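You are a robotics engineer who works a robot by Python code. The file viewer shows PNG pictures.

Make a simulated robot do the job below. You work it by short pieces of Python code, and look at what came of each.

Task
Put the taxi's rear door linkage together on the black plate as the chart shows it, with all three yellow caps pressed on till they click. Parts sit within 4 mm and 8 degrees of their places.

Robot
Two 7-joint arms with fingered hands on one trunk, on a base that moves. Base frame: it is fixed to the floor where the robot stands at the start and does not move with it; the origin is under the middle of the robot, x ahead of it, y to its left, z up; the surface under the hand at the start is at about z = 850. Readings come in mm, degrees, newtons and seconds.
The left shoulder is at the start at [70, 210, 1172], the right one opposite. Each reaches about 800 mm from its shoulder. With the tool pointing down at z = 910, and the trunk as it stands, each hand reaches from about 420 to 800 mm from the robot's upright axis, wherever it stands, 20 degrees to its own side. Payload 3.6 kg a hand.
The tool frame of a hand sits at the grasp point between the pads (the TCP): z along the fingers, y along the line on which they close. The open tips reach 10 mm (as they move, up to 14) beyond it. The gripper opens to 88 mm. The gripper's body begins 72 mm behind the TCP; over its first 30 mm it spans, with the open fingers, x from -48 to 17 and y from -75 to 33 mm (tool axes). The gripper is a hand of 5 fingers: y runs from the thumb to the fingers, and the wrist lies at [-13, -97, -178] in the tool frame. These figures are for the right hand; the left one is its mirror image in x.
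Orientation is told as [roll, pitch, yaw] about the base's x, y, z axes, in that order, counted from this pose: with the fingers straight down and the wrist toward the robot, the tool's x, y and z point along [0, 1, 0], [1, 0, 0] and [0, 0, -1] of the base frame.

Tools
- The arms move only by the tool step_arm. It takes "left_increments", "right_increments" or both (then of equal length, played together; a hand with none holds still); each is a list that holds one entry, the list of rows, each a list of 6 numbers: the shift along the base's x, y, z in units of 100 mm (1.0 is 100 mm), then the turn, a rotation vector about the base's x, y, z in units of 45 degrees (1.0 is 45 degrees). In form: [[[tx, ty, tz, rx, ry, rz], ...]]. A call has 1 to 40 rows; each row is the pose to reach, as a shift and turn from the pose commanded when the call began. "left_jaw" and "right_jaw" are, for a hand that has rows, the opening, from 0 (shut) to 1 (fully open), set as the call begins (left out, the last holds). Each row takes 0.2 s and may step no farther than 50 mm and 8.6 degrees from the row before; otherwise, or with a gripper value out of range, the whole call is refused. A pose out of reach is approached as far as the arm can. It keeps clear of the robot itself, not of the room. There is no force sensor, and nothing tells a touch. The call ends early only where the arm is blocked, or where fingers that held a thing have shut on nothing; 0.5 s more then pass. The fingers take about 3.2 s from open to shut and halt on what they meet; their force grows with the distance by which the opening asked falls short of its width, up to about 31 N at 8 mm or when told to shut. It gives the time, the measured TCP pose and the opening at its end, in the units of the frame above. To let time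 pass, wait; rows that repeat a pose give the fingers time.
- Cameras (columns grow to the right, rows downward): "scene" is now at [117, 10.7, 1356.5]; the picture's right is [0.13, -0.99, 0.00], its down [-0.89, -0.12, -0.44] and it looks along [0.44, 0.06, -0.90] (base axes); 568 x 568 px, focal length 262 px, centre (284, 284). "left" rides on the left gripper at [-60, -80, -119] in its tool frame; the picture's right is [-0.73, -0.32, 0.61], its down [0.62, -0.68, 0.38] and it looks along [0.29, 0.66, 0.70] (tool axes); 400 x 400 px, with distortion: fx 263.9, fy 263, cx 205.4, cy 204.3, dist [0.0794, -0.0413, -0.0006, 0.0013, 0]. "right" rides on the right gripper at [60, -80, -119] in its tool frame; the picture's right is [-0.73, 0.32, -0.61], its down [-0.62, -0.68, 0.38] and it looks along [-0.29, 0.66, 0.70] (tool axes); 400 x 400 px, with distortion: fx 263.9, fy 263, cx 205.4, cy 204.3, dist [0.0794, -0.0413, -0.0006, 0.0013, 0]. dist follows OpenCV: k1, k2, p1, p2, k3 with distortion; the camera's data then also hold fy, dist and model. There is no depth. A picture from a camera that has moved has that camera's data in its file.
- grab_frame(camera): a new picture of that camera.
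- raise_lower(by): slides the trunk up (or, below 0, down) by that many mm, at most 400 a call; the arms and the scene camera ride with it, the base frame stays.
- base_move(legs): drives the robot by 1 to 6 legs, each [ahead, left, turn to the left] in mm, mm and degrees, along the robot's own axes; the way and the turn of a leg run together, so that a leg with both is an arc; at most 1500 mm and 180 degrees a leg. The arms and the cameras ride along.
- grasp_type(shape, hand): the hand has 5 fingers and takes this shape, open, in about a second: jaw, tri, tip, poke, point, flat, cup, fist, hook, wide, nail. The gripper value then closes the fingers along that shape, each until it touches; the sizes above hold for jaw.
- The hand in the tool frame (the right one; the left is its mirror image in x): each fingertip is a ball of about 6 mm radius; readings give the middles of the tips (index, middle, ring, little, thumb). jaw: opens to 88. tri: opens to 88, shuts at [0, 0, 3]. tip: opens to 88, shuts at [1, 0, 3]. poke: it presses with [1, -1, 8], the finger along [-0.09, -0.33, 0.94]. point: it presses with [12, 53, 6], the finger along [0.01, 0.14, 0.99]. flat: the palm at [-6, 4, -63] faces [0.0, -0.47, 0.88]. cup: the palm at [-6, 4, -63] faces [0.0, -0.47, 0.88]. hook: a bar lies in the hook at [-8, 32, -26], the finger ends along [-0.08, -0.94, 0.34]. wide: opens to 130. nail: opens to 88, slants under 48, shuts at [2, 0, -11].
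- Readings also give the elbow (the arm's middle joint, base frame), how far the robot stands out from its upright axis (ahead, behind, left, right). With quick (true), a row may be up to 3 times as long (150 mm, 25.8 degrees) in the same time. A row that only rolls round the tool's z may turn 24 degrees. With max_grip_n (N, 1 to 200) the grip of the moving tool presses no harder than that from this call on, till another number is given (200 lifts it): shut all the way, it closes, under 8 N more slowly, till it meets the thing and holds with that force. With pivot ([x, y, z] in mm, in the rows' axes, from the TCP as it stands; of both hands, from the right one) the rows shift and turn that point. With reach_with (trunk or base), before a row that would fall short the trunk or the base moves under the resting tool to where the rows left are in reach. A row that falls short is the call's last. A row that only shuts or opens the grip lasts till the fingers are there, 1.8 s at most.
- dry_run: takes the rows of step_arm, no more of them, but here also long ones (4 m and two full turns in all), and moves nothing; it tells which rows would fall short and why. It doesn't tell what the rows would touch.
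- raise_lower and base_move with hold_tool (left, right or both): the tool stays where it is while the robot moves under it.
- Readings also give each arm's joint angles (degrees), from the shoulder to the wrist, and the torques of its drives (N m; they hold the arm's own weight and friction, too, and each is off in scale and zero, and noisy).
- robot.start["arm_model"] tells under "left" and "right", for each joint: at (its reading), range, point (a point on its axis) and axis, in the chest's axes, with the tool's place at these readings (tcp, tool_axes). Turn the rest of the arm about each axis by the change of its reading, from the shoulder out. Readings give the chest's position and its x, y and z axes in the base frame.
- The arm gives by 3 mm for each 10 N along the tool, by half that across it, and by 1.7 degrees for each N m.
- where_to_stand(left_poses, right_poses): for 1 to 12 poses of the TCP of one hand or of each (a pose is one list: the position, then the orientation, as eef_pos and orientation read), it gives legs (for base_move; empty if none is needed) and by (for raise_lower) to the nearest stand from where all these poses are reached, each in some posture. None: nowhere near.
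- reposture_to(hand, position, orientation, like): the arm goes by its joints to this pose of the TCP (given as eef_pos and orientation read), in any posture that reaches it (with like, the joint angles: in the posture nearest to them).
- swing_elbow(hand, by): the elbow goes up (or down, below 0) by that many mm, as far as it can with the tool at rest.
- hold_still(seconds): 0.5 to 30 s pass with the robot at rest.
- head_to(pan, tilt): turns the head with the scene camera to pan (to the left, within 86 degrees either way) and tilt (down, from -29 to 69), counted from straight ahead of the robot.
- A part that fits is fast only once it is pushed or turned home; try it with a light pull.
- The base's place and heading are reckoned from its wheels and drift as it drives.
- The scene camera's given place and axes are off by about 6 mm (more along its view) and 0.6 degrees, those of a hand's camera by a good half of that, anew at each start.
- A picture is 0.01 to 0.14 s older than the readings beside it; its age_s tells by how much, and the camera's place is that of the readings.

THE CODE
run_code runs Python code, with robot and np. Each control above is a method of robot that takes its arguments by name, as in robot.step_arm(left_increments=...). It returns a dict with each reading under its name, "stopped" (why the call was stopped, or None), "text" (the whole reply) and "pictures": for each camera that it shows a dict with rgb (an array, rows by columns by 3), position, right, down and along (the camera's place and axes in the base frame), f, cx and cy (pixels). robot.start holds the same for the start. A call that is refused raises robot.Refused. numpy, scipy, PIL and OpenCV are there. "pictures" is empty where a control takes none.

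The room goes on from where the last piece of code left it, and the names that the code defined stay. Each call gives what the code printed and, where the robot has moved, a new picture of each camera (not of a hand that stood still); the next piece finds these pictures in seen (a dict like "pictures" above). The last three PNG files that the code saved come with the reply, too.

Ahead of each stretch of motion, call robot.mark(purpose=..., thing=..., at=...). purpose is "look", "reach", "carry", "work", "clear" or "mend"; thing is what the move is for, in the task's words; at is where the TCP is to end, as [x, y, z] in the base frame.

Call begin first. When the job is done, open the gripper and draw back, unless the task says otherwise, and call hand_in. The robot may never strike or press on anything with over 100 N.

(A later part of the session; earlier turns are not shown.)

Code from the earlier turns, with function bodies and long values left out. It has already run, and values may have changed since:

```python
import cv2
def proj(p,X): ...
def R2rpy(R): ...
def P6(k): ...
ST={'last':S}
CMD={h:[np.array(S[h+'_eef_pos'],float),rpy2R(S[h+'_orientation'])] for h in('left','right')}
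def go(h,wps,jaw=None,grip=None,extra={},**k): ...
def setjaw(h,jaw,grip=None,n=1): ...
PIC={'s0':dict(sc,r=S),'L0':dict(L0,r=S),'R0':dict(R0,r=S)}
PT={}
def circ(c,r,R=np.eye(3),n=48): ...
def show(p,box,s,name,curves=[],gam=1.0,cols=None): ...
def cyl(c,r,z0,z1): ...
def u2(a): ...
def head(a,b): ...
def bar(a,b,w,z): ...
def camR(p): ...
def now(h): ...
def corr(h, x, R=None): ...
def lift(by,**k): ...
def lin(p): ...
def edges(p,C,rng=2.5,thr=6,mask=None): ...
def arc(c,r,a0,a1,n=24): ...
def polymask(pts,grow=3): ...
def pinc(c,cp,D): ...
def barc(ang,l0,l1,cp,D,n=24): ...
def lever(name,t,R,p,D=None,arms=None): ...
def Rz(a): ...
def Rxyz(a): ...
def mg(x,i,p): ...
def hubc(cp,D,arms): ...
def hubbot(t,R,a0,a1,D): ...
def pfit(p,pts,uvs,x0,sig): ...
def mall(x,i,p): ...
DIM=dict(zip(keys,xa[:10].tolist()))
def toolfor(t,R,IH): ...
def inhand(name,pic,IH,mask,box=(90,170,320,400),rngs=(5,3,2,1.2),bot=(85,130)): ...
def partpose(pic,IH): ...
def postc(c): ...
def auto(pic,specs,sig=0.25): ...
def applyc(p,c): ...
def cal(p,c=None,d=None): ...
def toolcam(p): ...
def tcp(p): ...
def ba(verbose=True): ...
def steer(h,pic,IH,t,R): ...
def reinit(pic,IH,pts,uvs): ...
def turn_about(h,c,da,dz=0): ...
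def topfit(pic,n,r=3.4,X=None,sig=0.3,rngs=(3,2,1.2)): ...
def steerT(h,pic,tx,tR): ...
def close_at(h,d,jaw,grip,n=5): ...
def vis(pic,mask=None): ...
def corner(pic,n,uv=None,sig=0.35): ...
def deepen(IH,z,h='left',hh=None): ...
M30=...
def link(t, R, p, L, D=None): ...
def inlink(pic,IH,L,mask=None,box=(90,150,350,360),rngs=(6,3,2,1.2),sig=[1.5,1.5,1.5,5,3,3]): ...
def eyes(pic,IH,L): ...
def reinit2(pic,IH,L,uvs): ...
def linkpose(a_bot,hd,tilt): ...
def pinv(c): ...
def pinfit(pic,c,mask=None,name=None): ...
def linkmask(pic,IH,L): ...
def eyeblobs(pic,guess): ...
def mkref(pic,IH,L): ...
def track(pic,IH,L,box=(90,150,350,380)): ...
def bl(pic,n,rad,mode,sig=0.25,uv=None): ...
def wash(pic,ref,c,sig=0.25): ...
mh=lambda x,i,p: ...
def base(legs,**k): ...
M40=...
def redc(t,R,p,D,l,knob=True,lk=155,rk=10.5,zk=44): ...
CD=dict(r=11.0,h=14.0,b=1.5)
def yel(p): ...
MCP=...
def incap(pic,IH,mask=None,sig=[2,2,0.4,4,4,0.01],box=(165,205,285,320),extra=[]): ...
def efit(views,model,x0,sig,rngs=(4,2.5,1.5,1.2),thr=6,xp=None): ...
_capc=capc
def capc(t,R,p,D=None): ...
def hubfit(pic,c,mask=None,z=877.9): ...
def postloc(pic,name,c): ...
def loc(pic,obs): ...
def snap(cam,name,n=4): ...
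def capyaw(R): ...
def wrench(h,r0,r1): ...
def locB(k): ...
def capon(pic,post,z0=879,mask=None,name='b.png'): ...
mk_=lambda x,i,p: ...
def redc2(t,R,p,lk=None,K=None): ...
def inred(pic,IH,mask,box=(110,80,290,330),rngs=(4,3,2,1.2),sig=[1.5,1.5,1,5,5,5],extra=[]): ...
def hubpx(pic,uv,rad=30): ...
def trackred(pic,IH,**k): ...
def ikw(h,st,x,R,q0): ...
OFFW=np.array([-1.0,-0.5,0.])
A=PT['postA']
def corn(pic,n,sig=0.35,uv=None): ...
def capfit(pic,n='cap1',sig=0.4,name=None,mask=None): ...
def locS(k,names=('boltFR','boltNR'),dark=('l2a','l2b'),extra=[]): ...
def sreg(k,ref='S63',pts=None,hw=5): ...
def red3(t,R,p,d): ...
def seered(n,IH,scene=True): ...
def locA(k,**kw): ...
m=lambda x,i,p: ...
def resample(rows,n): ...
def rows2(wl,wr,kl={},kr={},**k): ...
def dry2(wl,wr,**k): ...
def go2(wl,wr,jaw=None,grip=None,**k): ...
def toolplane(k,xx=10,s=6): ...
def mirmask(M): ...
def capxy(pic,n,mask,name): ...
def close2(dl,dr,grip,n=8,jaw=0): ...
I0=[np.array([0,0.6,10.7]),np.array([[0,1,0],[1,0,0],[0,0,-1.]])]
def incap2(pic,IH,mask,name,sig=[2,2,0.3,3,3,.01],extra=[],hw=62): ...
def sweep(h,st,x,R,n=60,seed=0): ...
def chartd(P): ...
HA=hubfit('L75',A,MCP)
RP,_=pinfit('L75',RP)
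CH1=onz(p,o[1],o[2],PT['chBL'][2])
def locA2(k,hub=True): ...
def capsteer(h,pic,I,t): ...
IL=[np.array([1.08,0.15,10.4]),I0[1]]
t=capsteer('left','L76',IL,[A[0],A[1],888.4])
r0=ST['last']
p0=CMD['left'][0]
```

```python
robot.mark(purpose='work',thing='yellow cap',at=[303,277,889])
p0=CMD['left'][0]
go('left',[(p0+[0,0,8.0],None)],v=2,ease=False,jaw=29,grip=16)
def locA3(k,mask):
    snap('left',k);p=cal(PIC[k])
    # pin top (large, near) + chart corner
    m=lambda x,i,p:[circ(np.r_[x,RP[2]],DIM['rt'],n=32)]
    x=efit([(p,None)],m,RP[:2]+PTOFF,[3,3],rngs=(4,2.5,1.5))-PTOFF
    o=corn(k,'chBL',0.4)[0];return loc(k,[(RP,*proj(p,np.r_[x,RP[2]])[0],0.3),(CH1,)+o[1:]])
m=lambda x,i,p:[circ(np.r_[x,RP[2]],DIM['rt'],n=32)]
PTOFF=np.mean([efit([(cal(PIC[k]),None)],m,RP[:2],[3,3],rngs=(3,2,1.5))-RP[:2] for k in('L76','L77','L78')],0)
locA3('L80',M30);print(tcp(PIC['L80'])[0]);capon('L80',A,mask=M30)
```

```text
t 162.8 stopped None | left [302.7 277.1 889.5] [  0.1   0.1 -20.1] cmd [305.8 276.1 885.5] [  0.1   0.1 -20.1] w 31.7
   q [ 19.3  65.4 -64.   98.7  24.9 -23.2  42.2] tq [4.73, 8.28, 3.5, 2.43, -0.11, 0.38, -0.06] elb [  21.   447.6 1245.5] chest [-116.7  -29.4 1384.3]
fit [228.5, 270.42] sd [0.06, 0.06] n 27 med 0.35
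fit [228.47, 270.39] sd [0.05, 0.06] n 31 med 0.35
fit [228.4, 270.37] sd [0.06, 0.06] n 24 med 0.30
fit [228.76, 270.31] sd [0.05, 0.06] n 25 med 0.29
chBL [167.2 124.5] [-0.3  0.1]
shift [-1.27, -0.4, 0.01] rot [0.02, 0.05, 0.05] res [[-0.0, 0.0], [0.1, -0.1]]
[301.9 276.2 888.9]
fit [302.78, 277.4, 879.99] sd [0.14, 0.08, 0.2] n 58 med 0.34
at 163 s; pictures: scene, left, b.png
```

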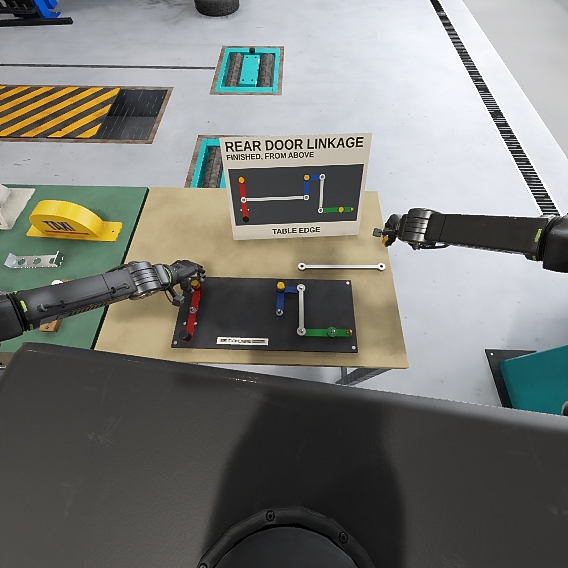

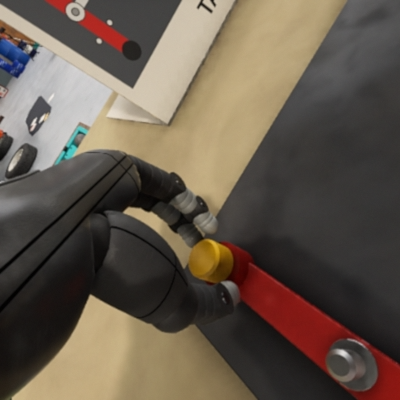

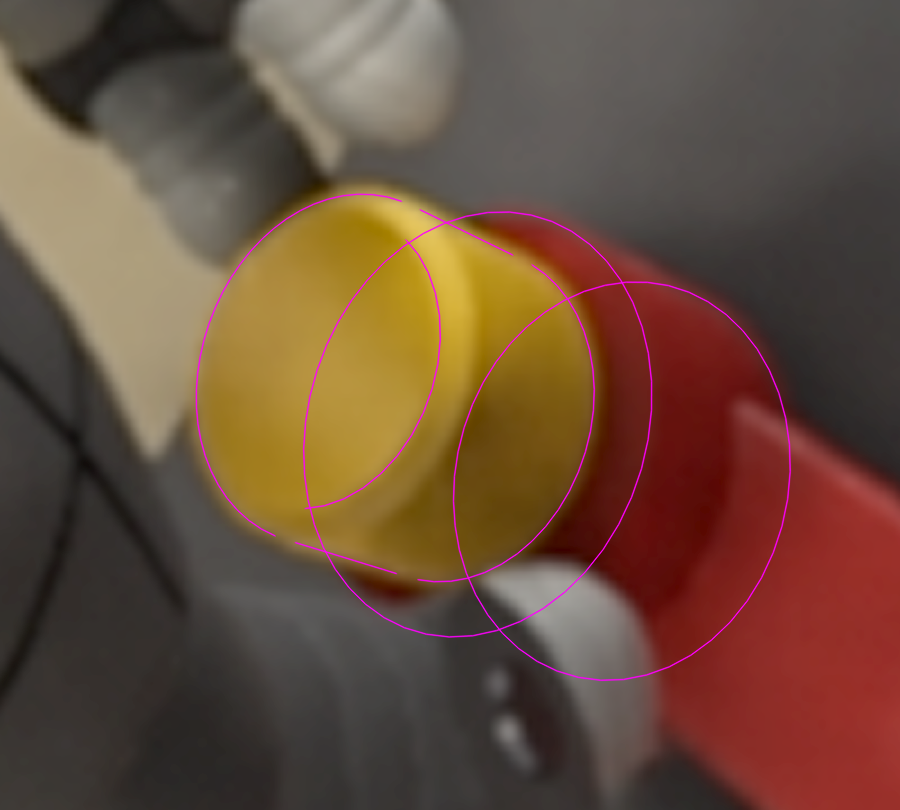

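```python
B=PT['postB']
for k,p in PIC.items():
    if p['cam']=='left' and 'r' in p:
        x,R=tcp(p)
        if np.linalg.norm(x[:2]-B[:2])<15: print(k,x,p['r']['left_gripper_width'],p['r']['time_s'],R2rpy(R),p['cmd']['left'][0],p['r']['left_fingertips'][:2],p['r']['left_fingertips'][4])
```

```text
L17 [322.4  29.  939.1] 18.3 42.8 [  -1.    -2.6 -126. ] [323.8  29.  940.4] [[-6.6, 14.1, 3.1], [6.4, 16.4, 3.1]] [-0.1, -15.6, 1.9]
L18 [326.7  30.  909.1] 17.8 44.8 [  -2.6   -3.8 -127. ] [326.7  29.2 909.5] [[-6.6, 14.1, 3.1], [5.9, 15.7, 2.9]] [-0.1, -15.6, 1.9]
L19 [323.7  30.7 897. ] 17.8 46.2 [  -3.3   -3.7 -125.7] [325.3  29.2 897.8] [[-6.6, 14.1, 3.1], [5.9, 15.7, 2.9]] [-0.1, -15.6, 1.9]
L20 [324.5  30.4 877.8] 17.8 47.9 [  -3.3   -3.6 -125.7] [326.3  28.5 878.8] [[-6.6, 14.1, 3.1], [5.9, 15.7, 2.9]] [-0.1, -15.6, 1.9]
L21 [324.5  30.8 877.7] 39.8 49.3 [  -3.4   -3.7 -125.8] [326.3  28.5 878.8] [[-7.1, 26.6, 3.9], [7.5, 26.6, 4.0]] [0.1, -26.5, 1.9]
L22 [326.2  33.7 928.6] 39.9 50.7 [  -3.2   -3.7 -125.7] [328.  32. 930.] [[-7.1, 26.6, 3.9], [8.0, 26.2, 4.0]] [0.1, -26.5, 1.9]
L43 [325.   32.  925.9] 12.2 102.0 [  0.1  -0.1 -72.4] [325.3  26.9 925. ] [[-6.9, 10.5, 2.9], [7.6, 13.2, 3.0]] [1.4, -14.0, 2.3]
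L44 [325.3  29.8 902.1] 12.0 103.6 [  0.1   0.1 -72.4] [324.3  24.  900.8] [[-8.1, 10.4, 3.3], [7.6, 13.2, 3.0]] [1.4, -14.0, 2.3]
L45 [324.7  28.3 892.5] 12.0 104.8 [  0.1  -0.1 -72.4] [323.5  23.1 892.3] [[-8.1, 10.4, 3.3], [7.6, 13.2, 3.0]] [1.4, -14.0, 2.3]
L46 [324.5  28.4 887. ] 10.7 106.0 [  0.3  -0.5 -72.4] [323.5  23.1 881.3] [[-7.8, 8.2, 2.5], [8.9, 12.0, 1.9]] [2.3, -12.9, 2.3]
L47 [323.8  28.4 888.3] 10.1 106.9 [  0.1  -0.  -72.4] [323.5  23.1 891.8] [[-7.2, 8.1, 3.4], [8.9, 13.7, 2.4]] [2.3, -12.9, 2.3]
L48 [323.3  31.6 930. ] 41.9 109.9 [  0.1  -0.2 -72.3] [324.  26. 930.] [[-7.2, 26.3, 4.3], [7.1, 27.1, 2.5]] [-0.2, -27.4, 3.7]
at 163 s; pictures: none, as the robot has not moved
```

```python
def caphub(pic,post,mask,name,ang=(-60,60)):
    p=cal(PIC[pic]);a=head(post,p['position'])
    def m(x,i,p):
        return _capc(np.r_[x[:2],877.9+x[2]],np.eye(3),p,dict(CD,r=x[3]))+[arc(np.r_[x[:2],877.9],14,a-100,a+100,50),arc(np.r_[x[:2],860.7],14,a+ang[0],a+ang[1],20)]
    x=efit([(p,mask)],m,np.r_[post[:2],1,10.9],[2,2,3,.2],rngs=(3,2,1.5,1.2),thr=3);u,v=proj(p,np.r_[post[:2],878])[0]
    show(p,(int(u)-50,int(v)-45,int(u)+50,int(v)+45),9,name,m(x,0,p),0.55);return x
caphub('L48',B,M40,'a.png');caphub('L80',A,M30,'b.png',ang=(30,80))
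```

```text
fit [325.82, 29.39, 1.7, 10.99] sd [0.07, 0.06, 0.17, 0.05] n 122 med 0.19
fit [302.51, 277.24, 2.44, 11.05] sd [0.11, 0.05, 0.17, 0.05] n 79 med 0.19
at 163 s; pictures: a.png, b.png
```

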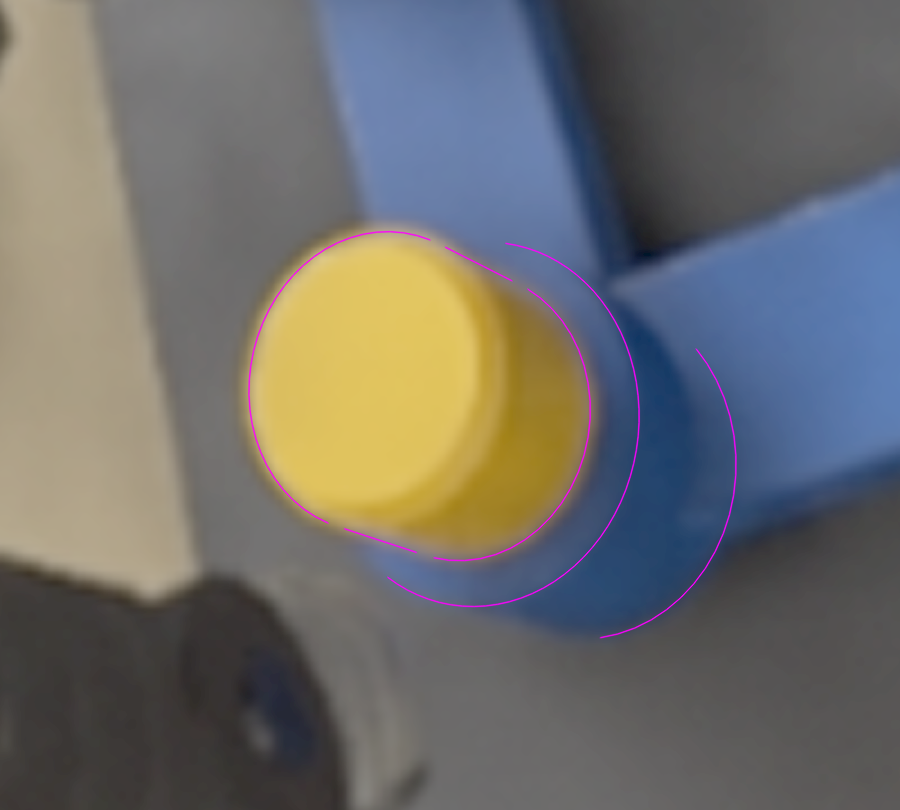

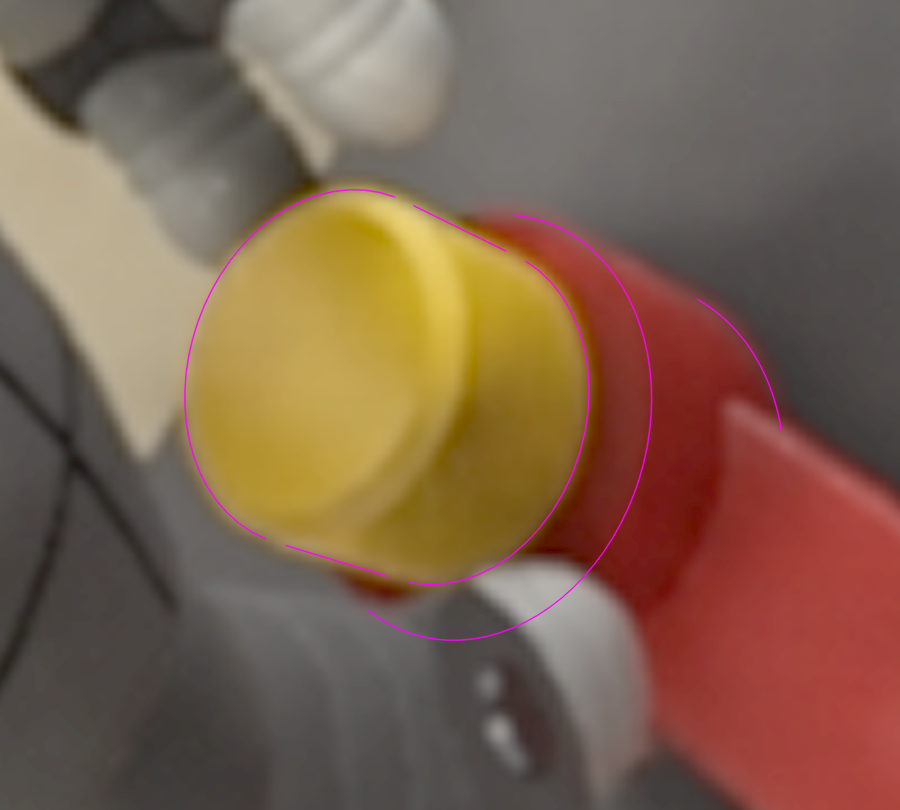

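```python
xs,_=tcp(PIC['L80']);d=np.r_[A[:2],890.2]-0.5*u2(-20)-xs;print(d)
close_at('left',d,0,16,n=6)
locA3('L81',MCP);print(tcp(PIC['L81'])[0]);capon('L81',A,mask=MCP)
```

```text
[0.6 1.4 1.3]
t 164.6 stopped None | left [304.7 277.4 890.6] [  0.1   0.1 -20.1] cmd [306.4 277.5 886.8] [  0.1   0.1 -20.1] w 16.7
   q [ 19.5  65.7 -64.1  98.7  25.4 -22.9  41.9] tq [4.72, 9.03, 3.62, 2.39, -0.15, 0.37, -0.04] elb [  17.6  446.6 1249. ] chest [-116.4  -29.4 1384.3]
[[-6.9, 13.5, 2.7], [8.5, 12.4, 3.6], [21.0, -5.9, -50.6], [30.4, -6.1, -54.5], [-0.1, -14.1, 2.1]]
fit [228.66, 270.72] sd [0.06, 0.1] n 16 med 0.44
chBL [168.9 123.6] [-2.   0.3]
shift [-0.91, -0.69, -0.33] rot [0.03, 0.19, 0.13] res [[-0.0, 0.0], [0.7, -0.1]]
[304.4 278.4 890.2]
fit [303.0, 277.37, 883.12] sd [0.14, 0.07, 0.19] n 56 med 0.20
at 165 s; pictures: scene, left, b.png
```

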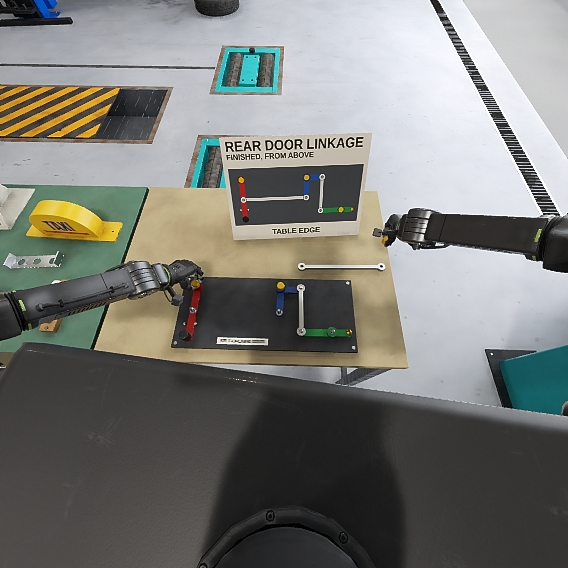

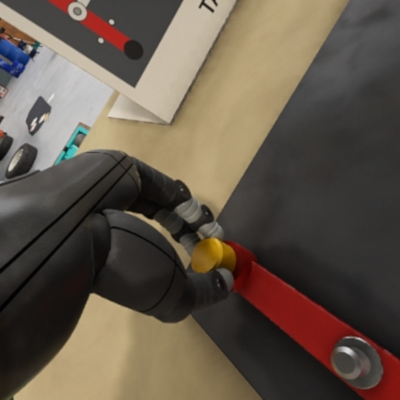

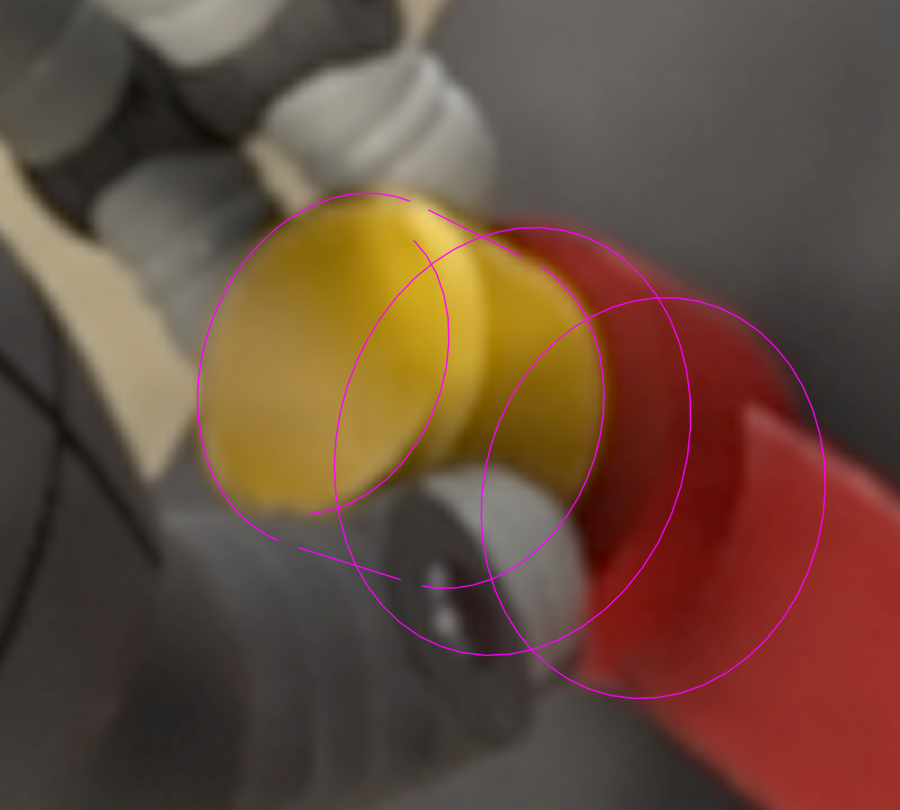

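```python
def patchloc(k,ref,P,Rn=np.eye(3),half=12,search=6,s=4):
    # match a planar patch about world point P between two pictures
    def samp(pic,hh):
        a=np.arange(-hh,hh+1e-6,1/s);X,Y_=np.meshgrid(a,a);W=np.stack([X,Y_,0*X],-1).reshape(-1,3)@Rn.T+P
        uv=proj(cal(PIC[pic]),W).reshape(*X.shape,2).astype(np.float32);return cv2.remap(PIC[pic]['rgb'].astype(np.float32),uv[...,0],uv[...,1],cv2.INTER_CUBIC,borderMode=cv2.BORDER_REPLICATE)
    sc=cv2.matchTemplate(samp(k,half+search),samp(ref,half),cv2.TM_CCOEFF_NORMED);j,i=np.unravel_index(sc[1:-1,1:-1].argmax(),sc[1:-1,1:-1].shape);i+=1;j+=1
    dx=i+0.5*(sc[j,i-1]-sc[j,i+1])/(sc[j,i-1]-2*sc[j,i]+sc[j,i+1]);dy=j+0.5*(sc[j-1,i]-sc[j+1,i])/(sc[j-1,i]-2*sc[j,i]+sc[j+1,i])
    d=np.array([dx/s-search,dy/s-search,0]);print('patch',np.round(P),d[:2].round(2).tolist(),round(float(sc.max()),2));return proj(cal(PIC[k]),np.array(P)+Rn@d)[0]
a_=np.array([493,211,855.]);e_=np.array([563,-206,855.])-a_;e_/=np.linalg.norm(e_);u_=np.array([640,237,1116.])-a_;u_-=e_*(u_@e_);u_/=np.linalg.norm(u_);RCH=np.stack([e_,u_,np.cross(e_,u_)],1)
def locA4(k,ref='L80',new=True):
    if new: snap('left',k)
    else: PIC[k]['D']=np.r_[camR(PIC[k]).T@OFFW,0,0,0]
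    P1=RP-[0,0,8];obs=[(P1,*patchloc(k,ref,P1,half=9),0.3),(PT['chk'],*patchloc(k,ref,PT['chk'],RCH,20,10,2),0.3),(CH1,*patchloc(k,ref,CH1,RCH,12,10,2),0.4)]
    loc(k,obs);print('tcp',tcp(PIC[k])[0])
locA4('L81',new=False);capon('L81',A,mask=MCP)
```

```text
patch [228. 270. 879.] [2.27, 0.95] 0.97
patch [535. 167. 916.] [-2.1, 1.45] 1.0
patch [493. 208. 855.] [-1.83, 1.61] 0.98
shift [-3.03, -1.29, -0.04] rot [0.04, 0.16, 0.07] res [[0.0, 0.0], [0.1, -0.0], [-0.1, -0.2]]
tcp [302.3 277.8 890.5]
fit [302.94, 277.17, 881.07] sd [0.14, 0.07, 0.2] n 54 med 0.29
at 165 s; pictures: b.png
```

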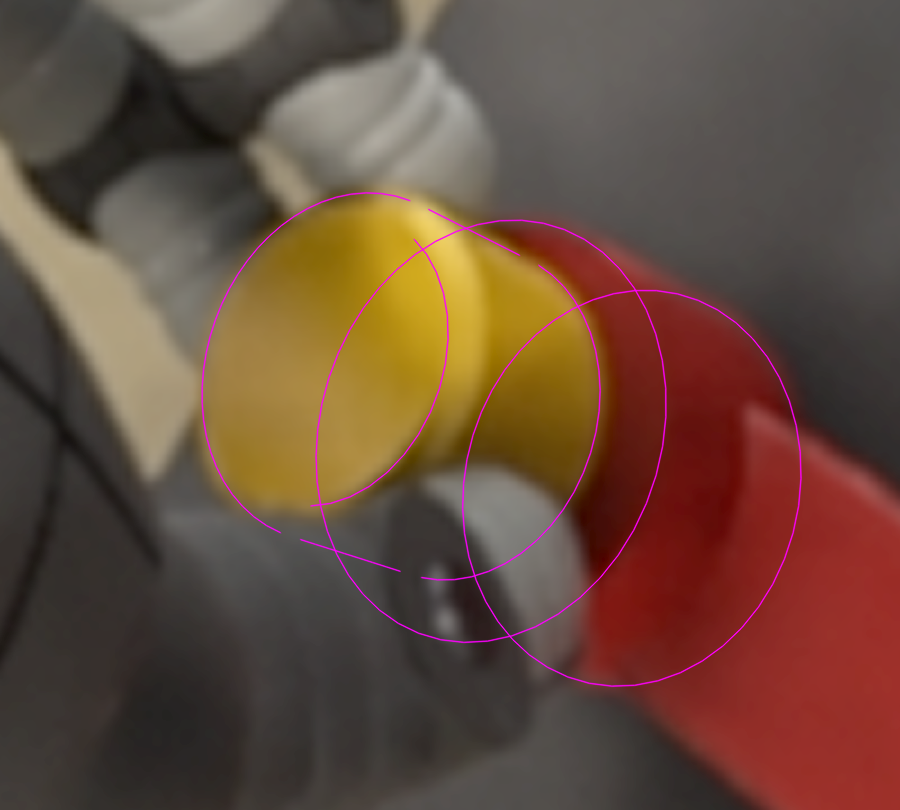

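```python
r0=ST['last'];rA0=r0;p0=CMD['left'][0].copy();pA0=p0.copy()
go('left',[(p0+[0,0,-10],None)],v=2,ease=False,grip=22,jaw=0);wrench('left',r0,ST['last']);print(ST['last']['left_fingertips'])
locA4('L82');capon('L82',A,mask=MCP)
```

```text
t 165.8 stopped None | left [304.9 277.5 888. ] [  0.2  -0.2 -20.1] cmd [306.4 277.5 876.8] [  0.1   0.1 -20.1] w 14.4
   q [ 19.1  65.1 -63.9  97.6  24.9 -22.2  42. ] tq [0.93, 6.64, 0.79, 0.06, 0.07, -0.34, -0.07] elb [  20.4  446.8 1244.7] chest [-117.2  -29.6 1384.8]
!! time_s: 165.8
left_eef_pos: [304.9, 277.5, 888.0]
left_orientation: [0.2, -0.2, -20.1]
left_gripper_width: 14.4
left_shape: tri
left_fingertips: [[-6.9, 13.5, 2.7], [7.2, 12.0, 2.3], [21.2, -4.2, -54.2], [30.4, -5.1, -58.8], [1.3, -12.9, 1.7]]
left_joint angles: [19.1, 65.1, -63.9, 97.6, 24.9, -22.2, 42.0]
left_joint torques: [0.93, 6.64, 0.79, 0.06, 0.07, -0.34, -0.07]
left_elbow: [20.4, 446.8, 1244.7]
right_eef_pos: [468.6, -257.7, 965.5]
right_orientation: [0.0, -0.1, -4.8]
right_gripper_width: 13.2
right_shape: tri
right_fingertips: [[7.0, 12.6, 3.5], [-5.7, 11.9, 2.7], [-20.8, -3.9, -54.4
force on hand [-2.8  1.3 14.1]
[[-6.9, 13.5, 2.7], [7.2, 12.0, 2.3], [21.2, -4.2, -54.2], [30.4, -5.1, -58.8], [1.3, -12.9, 1.7]]
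patch [228. 270. 879.] [0.8, 0.51] 0.97
patch [535. 167. 916.] [-0.51, 1.33] 1.0
patch [493. 208. 855.] [-0.7, 1.37] 0.98
shift [-1.46, -0.89, -0.32] rot [-0.05, 0.13, 0.02] res [[0.0, 0.0], [0.0, 0.1], [0.1, -0.1]]
tcp [302.7 278.  887.1]
fit [302.95, 277.13, 879.55] sd [0.14, 0.07, 0.19] n 57 med 0.35
at 166 s; pictures: scene, left, b.png
```

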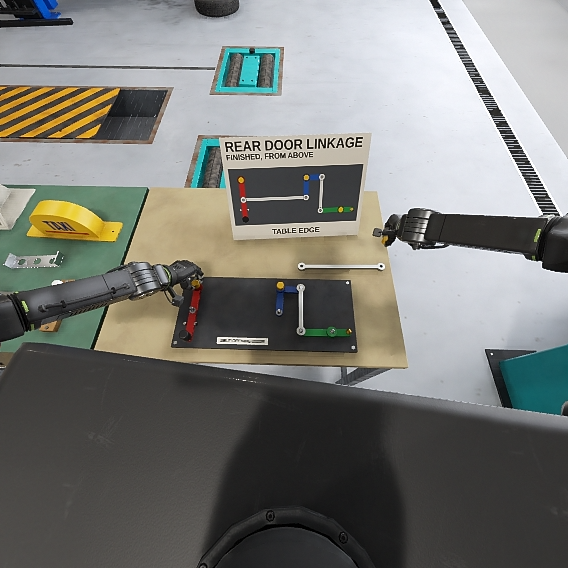

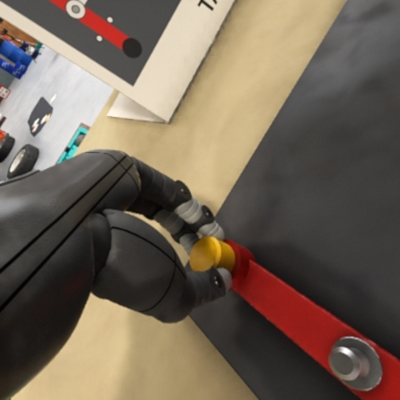

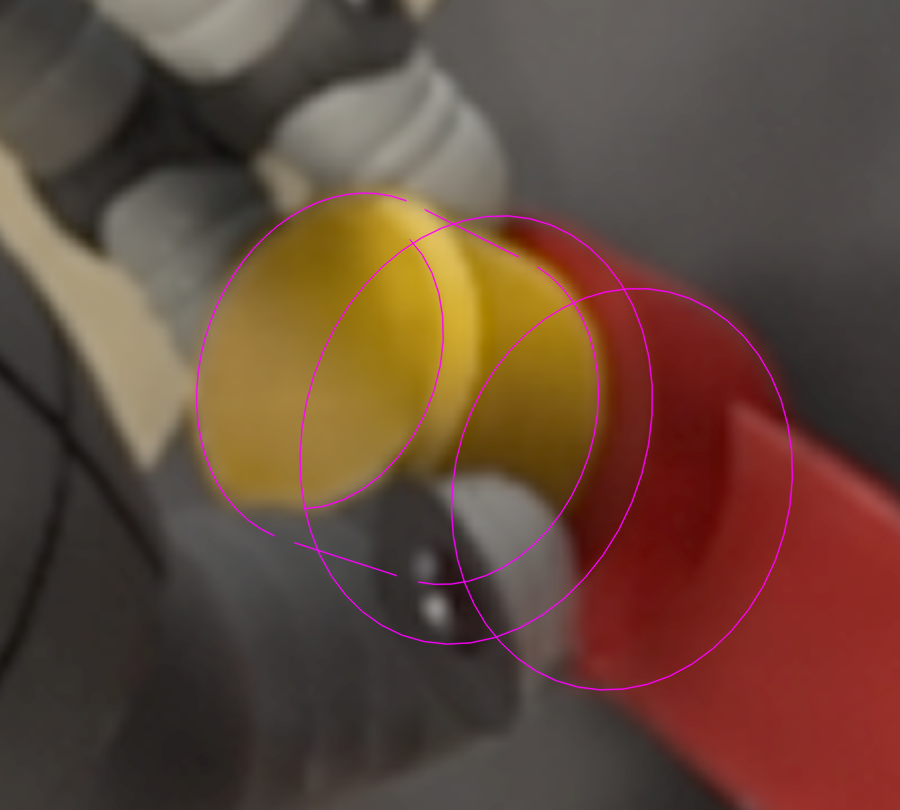

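```python
go('left',[(pA0+[0,0,2.8],None)],v=3.3,ease=False);wrench('left',rA0,ST['last']);print(ST['last']['left_fingertips'])
locA4('L83');capon('L83',A,mask=MCP)
print('B for comparison');wrench('left',PIC['L45']['r'],PIC['L46']['r']);wrench('left',PIC['L45']['r'],PIC['L47']['r'])
for k in('L45','L46','L47'): capon(k,B,name='c.png',z0=882 if k=='L45' else 879)
```

```text
t 167.2 stopped None | left [305.  278.1 891.6] [  0.    0.  -20.1] cmd [306.4 277.5 889.6] [  0.1   0.1 -20.1] w 13.1
   q [ 19.   65.9 -63.6  99.3  25.  -23.1  42.3] tq [4.44, 8.4, 3.91, 2.36, -0.15, 0.44, 0.02] elb [  17.5  446.1 1247.7] chest [-114.9  -27.5 1384.8]
force on hand [-1.   0.7  1.2]
[[-8.1, 12.4, 2.6], [7.7, 12.2, 3.0], [20.7, -2.4, -55.7], [30.4, -5.1, -58.8], [0.8, -11.7, 1.3]]
patch [228. 270. 879.] [-0.26, 0.76] 0.97
patch [535. 167. 916.] [-1.15, -0.27] 0.99
patch [493. 208. 855.] [-1.2, -0.31] 0.99
shift [-0.85, -1.15, 0.06] rot [0.08, 0.02, 0.01] res [[0.0, -0.0], [0.0, 0.0], [-0.0, -0.1]]
tcp [302.3 277.6 890.7]
fit [303.02, 276.91, 881.92] sd [0.14, 0.07, 0.19] n 55 med 0.34
B for comparison
force on hand [-1.4  2.1 15.2]
force on hand [-1.  -1.5 -7.8]
fit [326.57, 28.48, 882.68] sd [0.12, 0.11, 0.2] n 49 med 0.32
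fit [326.75, 28.71, 878.8] sd [0.12, 0.11, 0.19] n 44 med 0.25
fit [326.69, 28.65, 878.6] sd [0.12, 0.11, 0.2] n 46 med 0.37
at 167 s; pictures: scene, left, b.png, c.png
```

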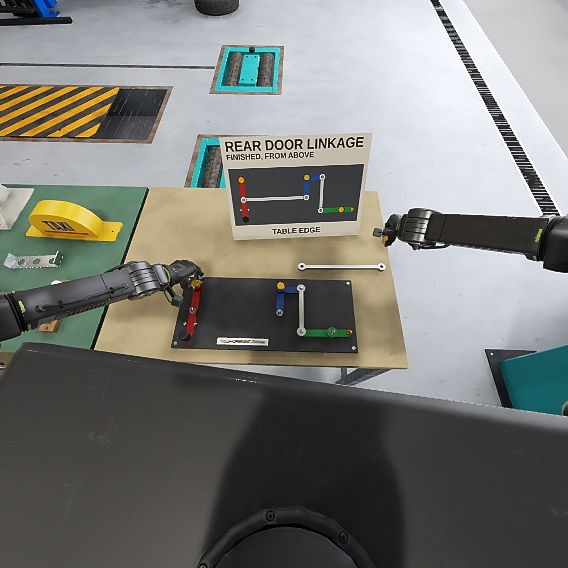

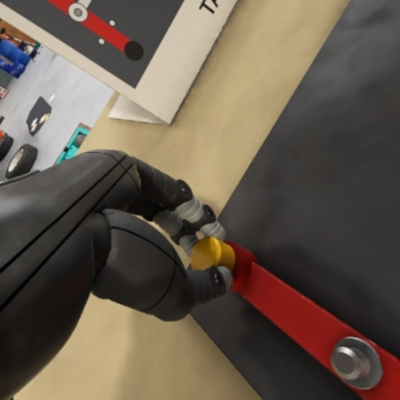

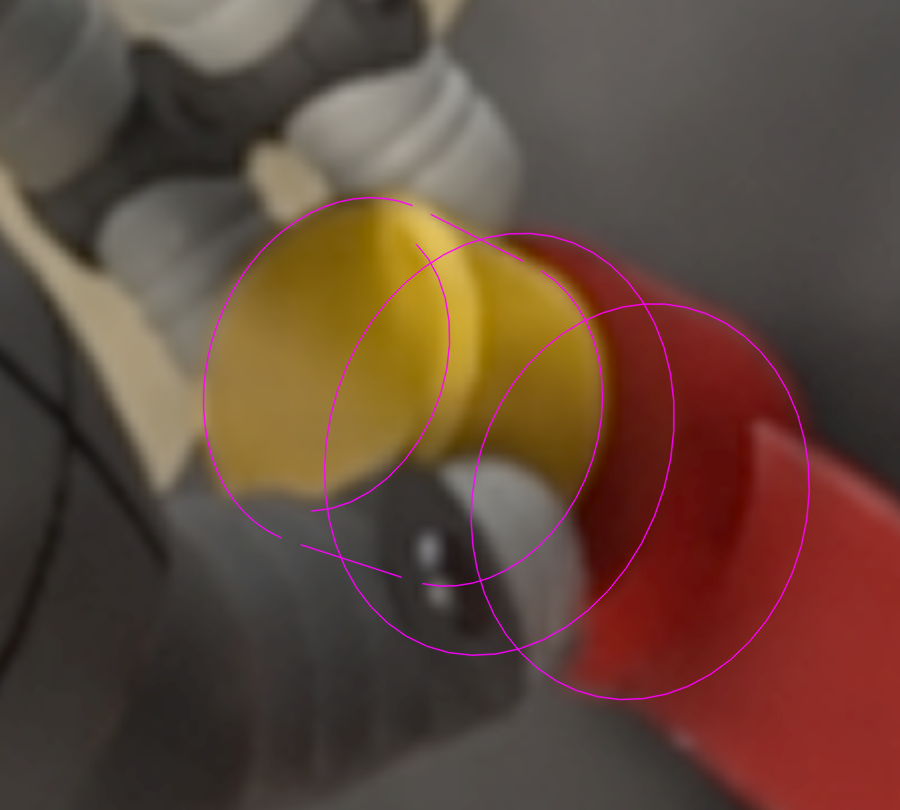

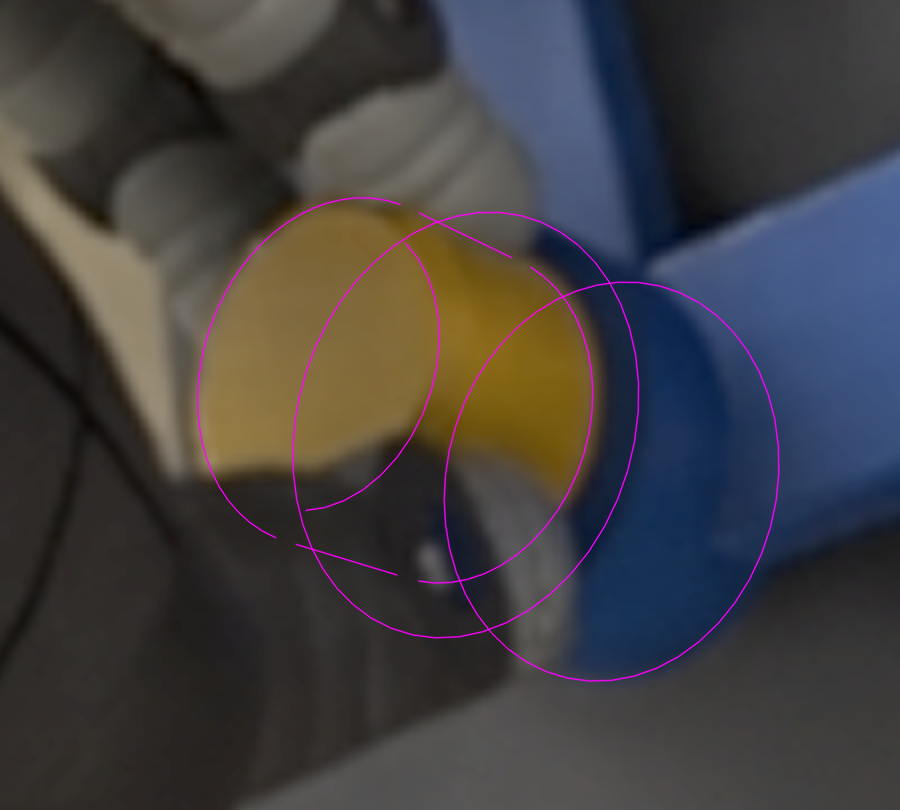

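```python
robot.mark(purpose='mend',thing='yellow cap',at=[303,277,891])
setjaw('left',25)
locA4('L84');x=capon('L84',A,mask=M30,z0=880)
```

```text
t 168.8 stopped None | left [303.7 276.1 892.3] [  0.    0.1 -20.1] cmd [306.4 277.5 889.6] [  0.1   0.1 -20.1] w 25.7
   q [ 19.2  66.  -63.7  99.5  25.3 -23.4  42.1] tq [4.65, 8.8, 3.73, 2.81, -0.15, 0.39, -0.01] elb [  20.7  446.9 1249.9] chest [-116.4  -28.8 1384.3]
   tips [[-8.5, 19.6, 4.0], [7.2, 17.2, 3.0], [20.8, -6.0, -47.8], [31.3, -5.7, -55.4], [-0.4, -18.7, 1.4]]
patch [228. 270. 879.] [0.12, 0.7] 0.97
patch [535. 167. 916.] [-1.43, -0.08] 1.0
patch [493. 208. 855.] [-1.41, -0.09] 0.98
shift [-1.21, -1.09, 0.1] rot [0.09, 0.04, 0.04] res [[0.0, 0.0], [0.0, -0.0], [-0.0, -0.2]]
tcp [301.6 277.  892.5]
fit [302.82, 277.34, 879.74] sd [0.14, 0.08, 0.21] n 60 med 0.44
at 169 s; pictures: scene, left, b.png
```

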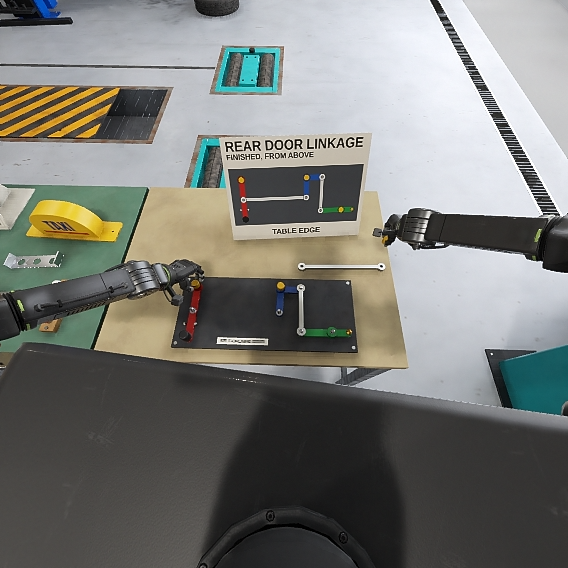

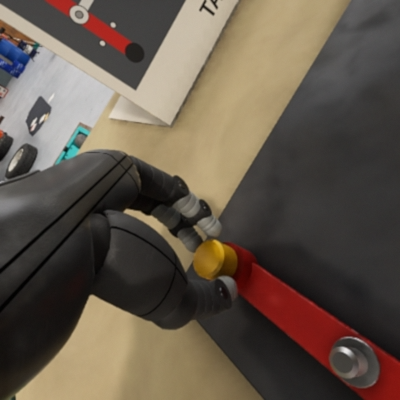

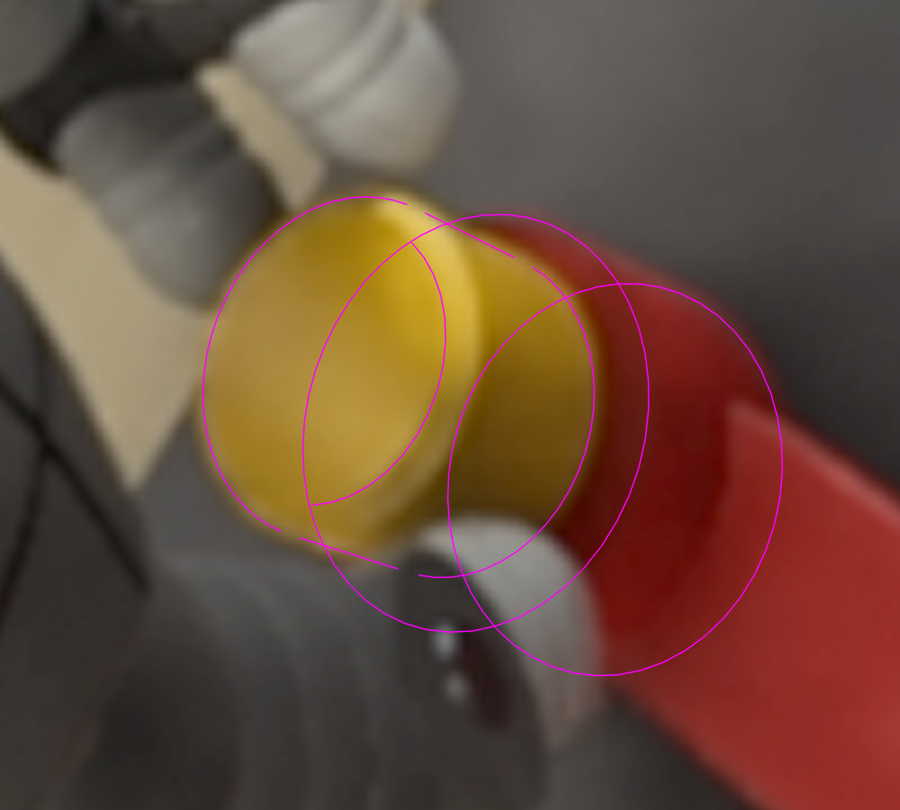

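```python
close_at('left',[0.4,0.6,-0.4],0,17,n=5)
p0=CMD['left'][0].copy();pA0=p0.copy()
go('left',[(p0+[0,0,14],None)],v=3.6,ease=False);rA0=ST['last'];print(rA0['left_fingertips'])
locA4('L85','L76');IL=incap2('L85',[np.array([0,0.5,12.3]),I0[1]],MCP,'a.png',sig=[1,1,.4,2,2,.01],extra=postc(A)[:3]+[circ(np.r_[HA,877.9],14)])
```

```text
t 170.9 stopped None | left [306.1 278.2 893.3] [  0.    0.1 -20.1] cmd [306.8 278.1 889.2] [  0.1   0.1 -20.1] w 15.6
   q [ 19.5  66.1 -63.9  99.3  25.8 -23.2  41.7] tq [4.35, 9.13, 3.7, 2.39, -0.19, 0.26, -0.06] elb [  20.1  451.1 1249. ] chest [-116.4  -28.9 1384.3]
[[-8.0, 13.4, 2.5], [6.4, 13.0, 3.8], [21.1, -4.7, -53.9], [30.3, -4.5, -58.7], [-1.0, -13.8, 2.0]]
t 172.1 stopped None | left [304.5 278.2 906. ] [  0.    0.1 -20.1] cmd [306.8 278.1 903.2] [  0.1   0.1 -20.1] w 15.4
   q [ 20.   67.8 -63.7 101.8  26.7 -24.3  41.8] tq [4.58, 9.28, 3.6, 2.95, -0.08, 0.36, -0.08] elb [  16.1  451.3 1256.5] chest [-116.4  -28.8 1384.3]
[[-8.0, 13.4, 2.5], [6.4, 13.0, 3.8], [21.0, -4.4, -54.7], [30.7, -3.9, -58.8], [0.8, -13.9, 2.3]]
patch [228. 270. 879.] [0.78, -0.43] 0.97
patch [535. 167. 916.] [1.11, 1.07] 1.0
patch [493. 208. 855.] [0.92, 0.82] 0.98
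shift [-1.43, -0.15, -0.24] rot [-0.13, 0.04, -0.02] res [[0.0, 0.0], [0.0, 0.1], [-0.1, -0.1]]
tcp [302.2 278.5 905.7]
fit [-0.66, 0.18, 12.1, -0.49, 1.34, -0.0] sd [0.18, 0.29, 0.33, 0.58, 0.99, 0.01] n 54 med 0.18
L85 tcp [302.2 278.5 905.7] cap [302.2 277.9 893.6] axis [ 1.6 -0.1]
at 172 s; pictures: scene, left, a.png
```

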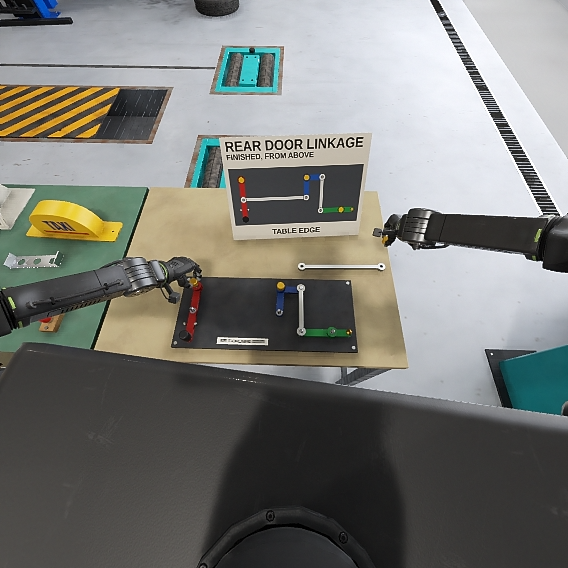

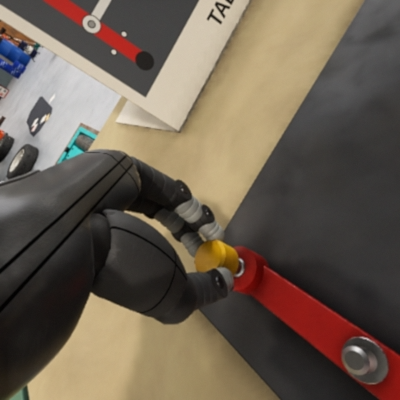

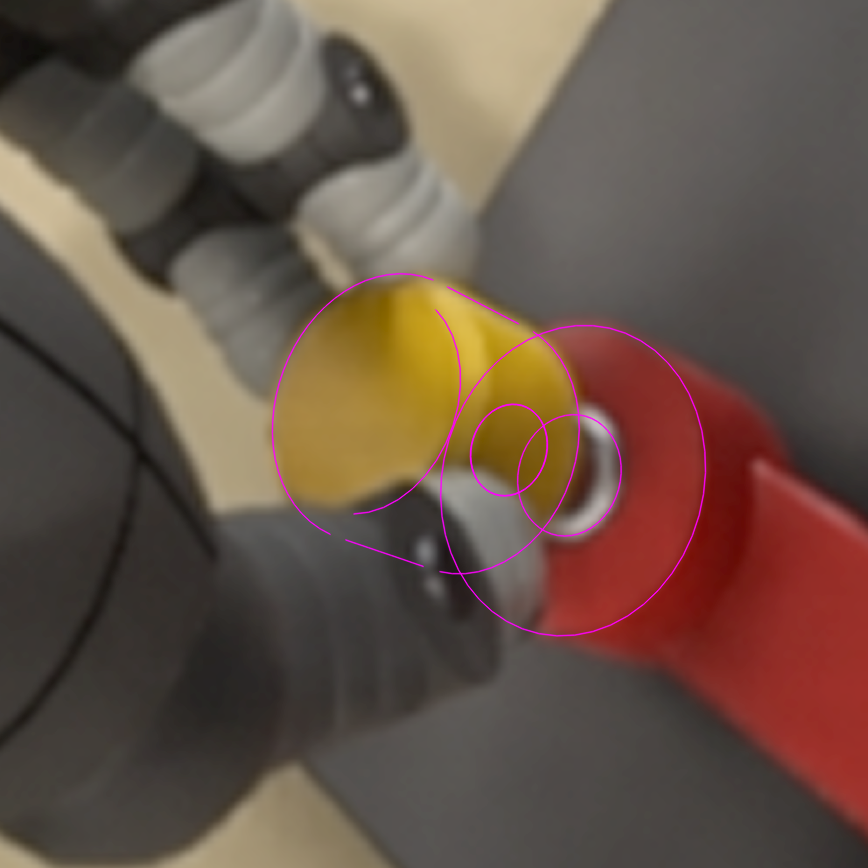

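```python
robot.mark(purpose='work',thing='yellow cap',at=[303,277,890])
p0=CMD['left'][0].copy()
go('left',[(p0+[0.6,-0.4,-3],None),(p0+[0.6,-0.4,-11.5],None)],v=3,ease=False);F=wrench('left',rA0,ST['last'])
locA4('L86','L80');x=capon('L86',A,mask=MCP,z0=882.5,name='a.png')
if x[2]<885 and F[2]<4:
    rA0=ST['last'];p0=CMD['left'][0].copy();pA0=p0.copy()
    go('left',[(p0+[0,0,-14.5],None)],v=2.1,ease=False,grip=22,jaw=0);wrench('left',rA0,ST['last']);print(ST['last']['left_fingertips'])
    locA4('L87','L80');capon('L87',A,mask=MCP)
```

```text
t 173.5 stopped None | left [306.1 277.4 895.9] [  0.    0.1 -20.1] cmd [307.4 277.7 891.7] [  0.1   0.1 -20.1] w 15.4
   q [ 19.8  66.2 -63.9  99.6  26.4 -23.6  41.3] tq [4.37, 8.63, 4.07, 2.8, -0.27, 0.46, 0.02] elb [  17.8  448.8 1249.9] chest [-116.8  -28.7 1384.3]
force on hand [-2.8  0.7  2.5]
patch [228. 270. 879.] [0.71, 0.61] 0.98
patch [535. 167. 916.] [-1.09, 0.21] 0.99
patch [493. 208. 855.] [-1.17, 0.46] 0.98
shift [-1.69, -0.97, 0.06] rot [0.06, 0.06, 0.01] res [[0.0, 0.0], [-0.0, 0.0], [0.1, -0.1]]
tcp [303.7 277.5 895.2]
fit [303.0, 277.02, 883.39] sd [0.14, 0.07, 0.2] n 53 med 0.19
t 175.5 stopped None | left [305.8 278.3 889.9] [  0.3  -0.1 -20.2] cmd [307.4 277.7 877.2] [  0.1   0.1 -20.1] w 15.5
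   q [ 19.3  64.9 -63.7  97.5  25.6 -22.4  41.1] tq [1.88, 6.39, 1.06, -0.97, -0.08, -0.4, -0.15] elb [  19.8  443.4 1243.7] chest [-120.4  -29.7 1384.4]
!! time_s: 175.5
left_eef_pos: [305.8, 278.3, 889.9]
left_orientation: [0.3, -0.1, -20.2]
left_gripper_width: 15.5
left_shape: tri
left_fingertips: [[-8.0, 10.2, 1.8], [7.2, 11.6, 2.2], [20.7, -3.7, -55.1], [30.7, -3.9, -58.8], [0.8, -13.9, 2.3]]
left_joint angles: [19.3, 64.9, -63.7, 97.5, 25.6, -22.4, 41.1]
left_joint torques: [1.88, 6.39, 1.06, -0.97, -0.08, -0.4, -0.15]
left_elbow: [19.8, 443.4, 1243.7]
right_eef_pos: [469.2, -258.1, 966.4]
right_orientation: [0.0, -0.1, -4.8]
right_gripper_width: 14.4
right_shape: tri
right_fingertips: [[7.4, 12.5, 3.1], [-6.6, 12.3, 3.4], [-20.8, -3.9, -54.
force on hand [-5.5  0.5 17.4]
[[-8.0, 10.2, 1.8], [7.2, 11.6, 2.2], [20.7, -3.7, -55.1], [30.7, -3.9, -58.8], [0.8, -13.9, 2.3]]
patch [228. 270. 879.] [1.48, -0.29] 0.98
patch [535. 167. 916.] [-0.14, -0.14] 1.0
patch [493. 208. 855.] [-0.03, 0.08] 0.99
shift [-2.59, -0.24, 0.32] rot [0.03, -0.02, -0.01] res [[0.0, 0.1], [-0.0, -0.0], [-0.1, -0.2]]
tcp [303.7 277.3 887.7]
fit [302.98, 277.11, 879.3] sd [0.14, 0.08, 0.2] n 53 med 0.42
at 175 s; pictures: scene, left, a.png, b.png
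```

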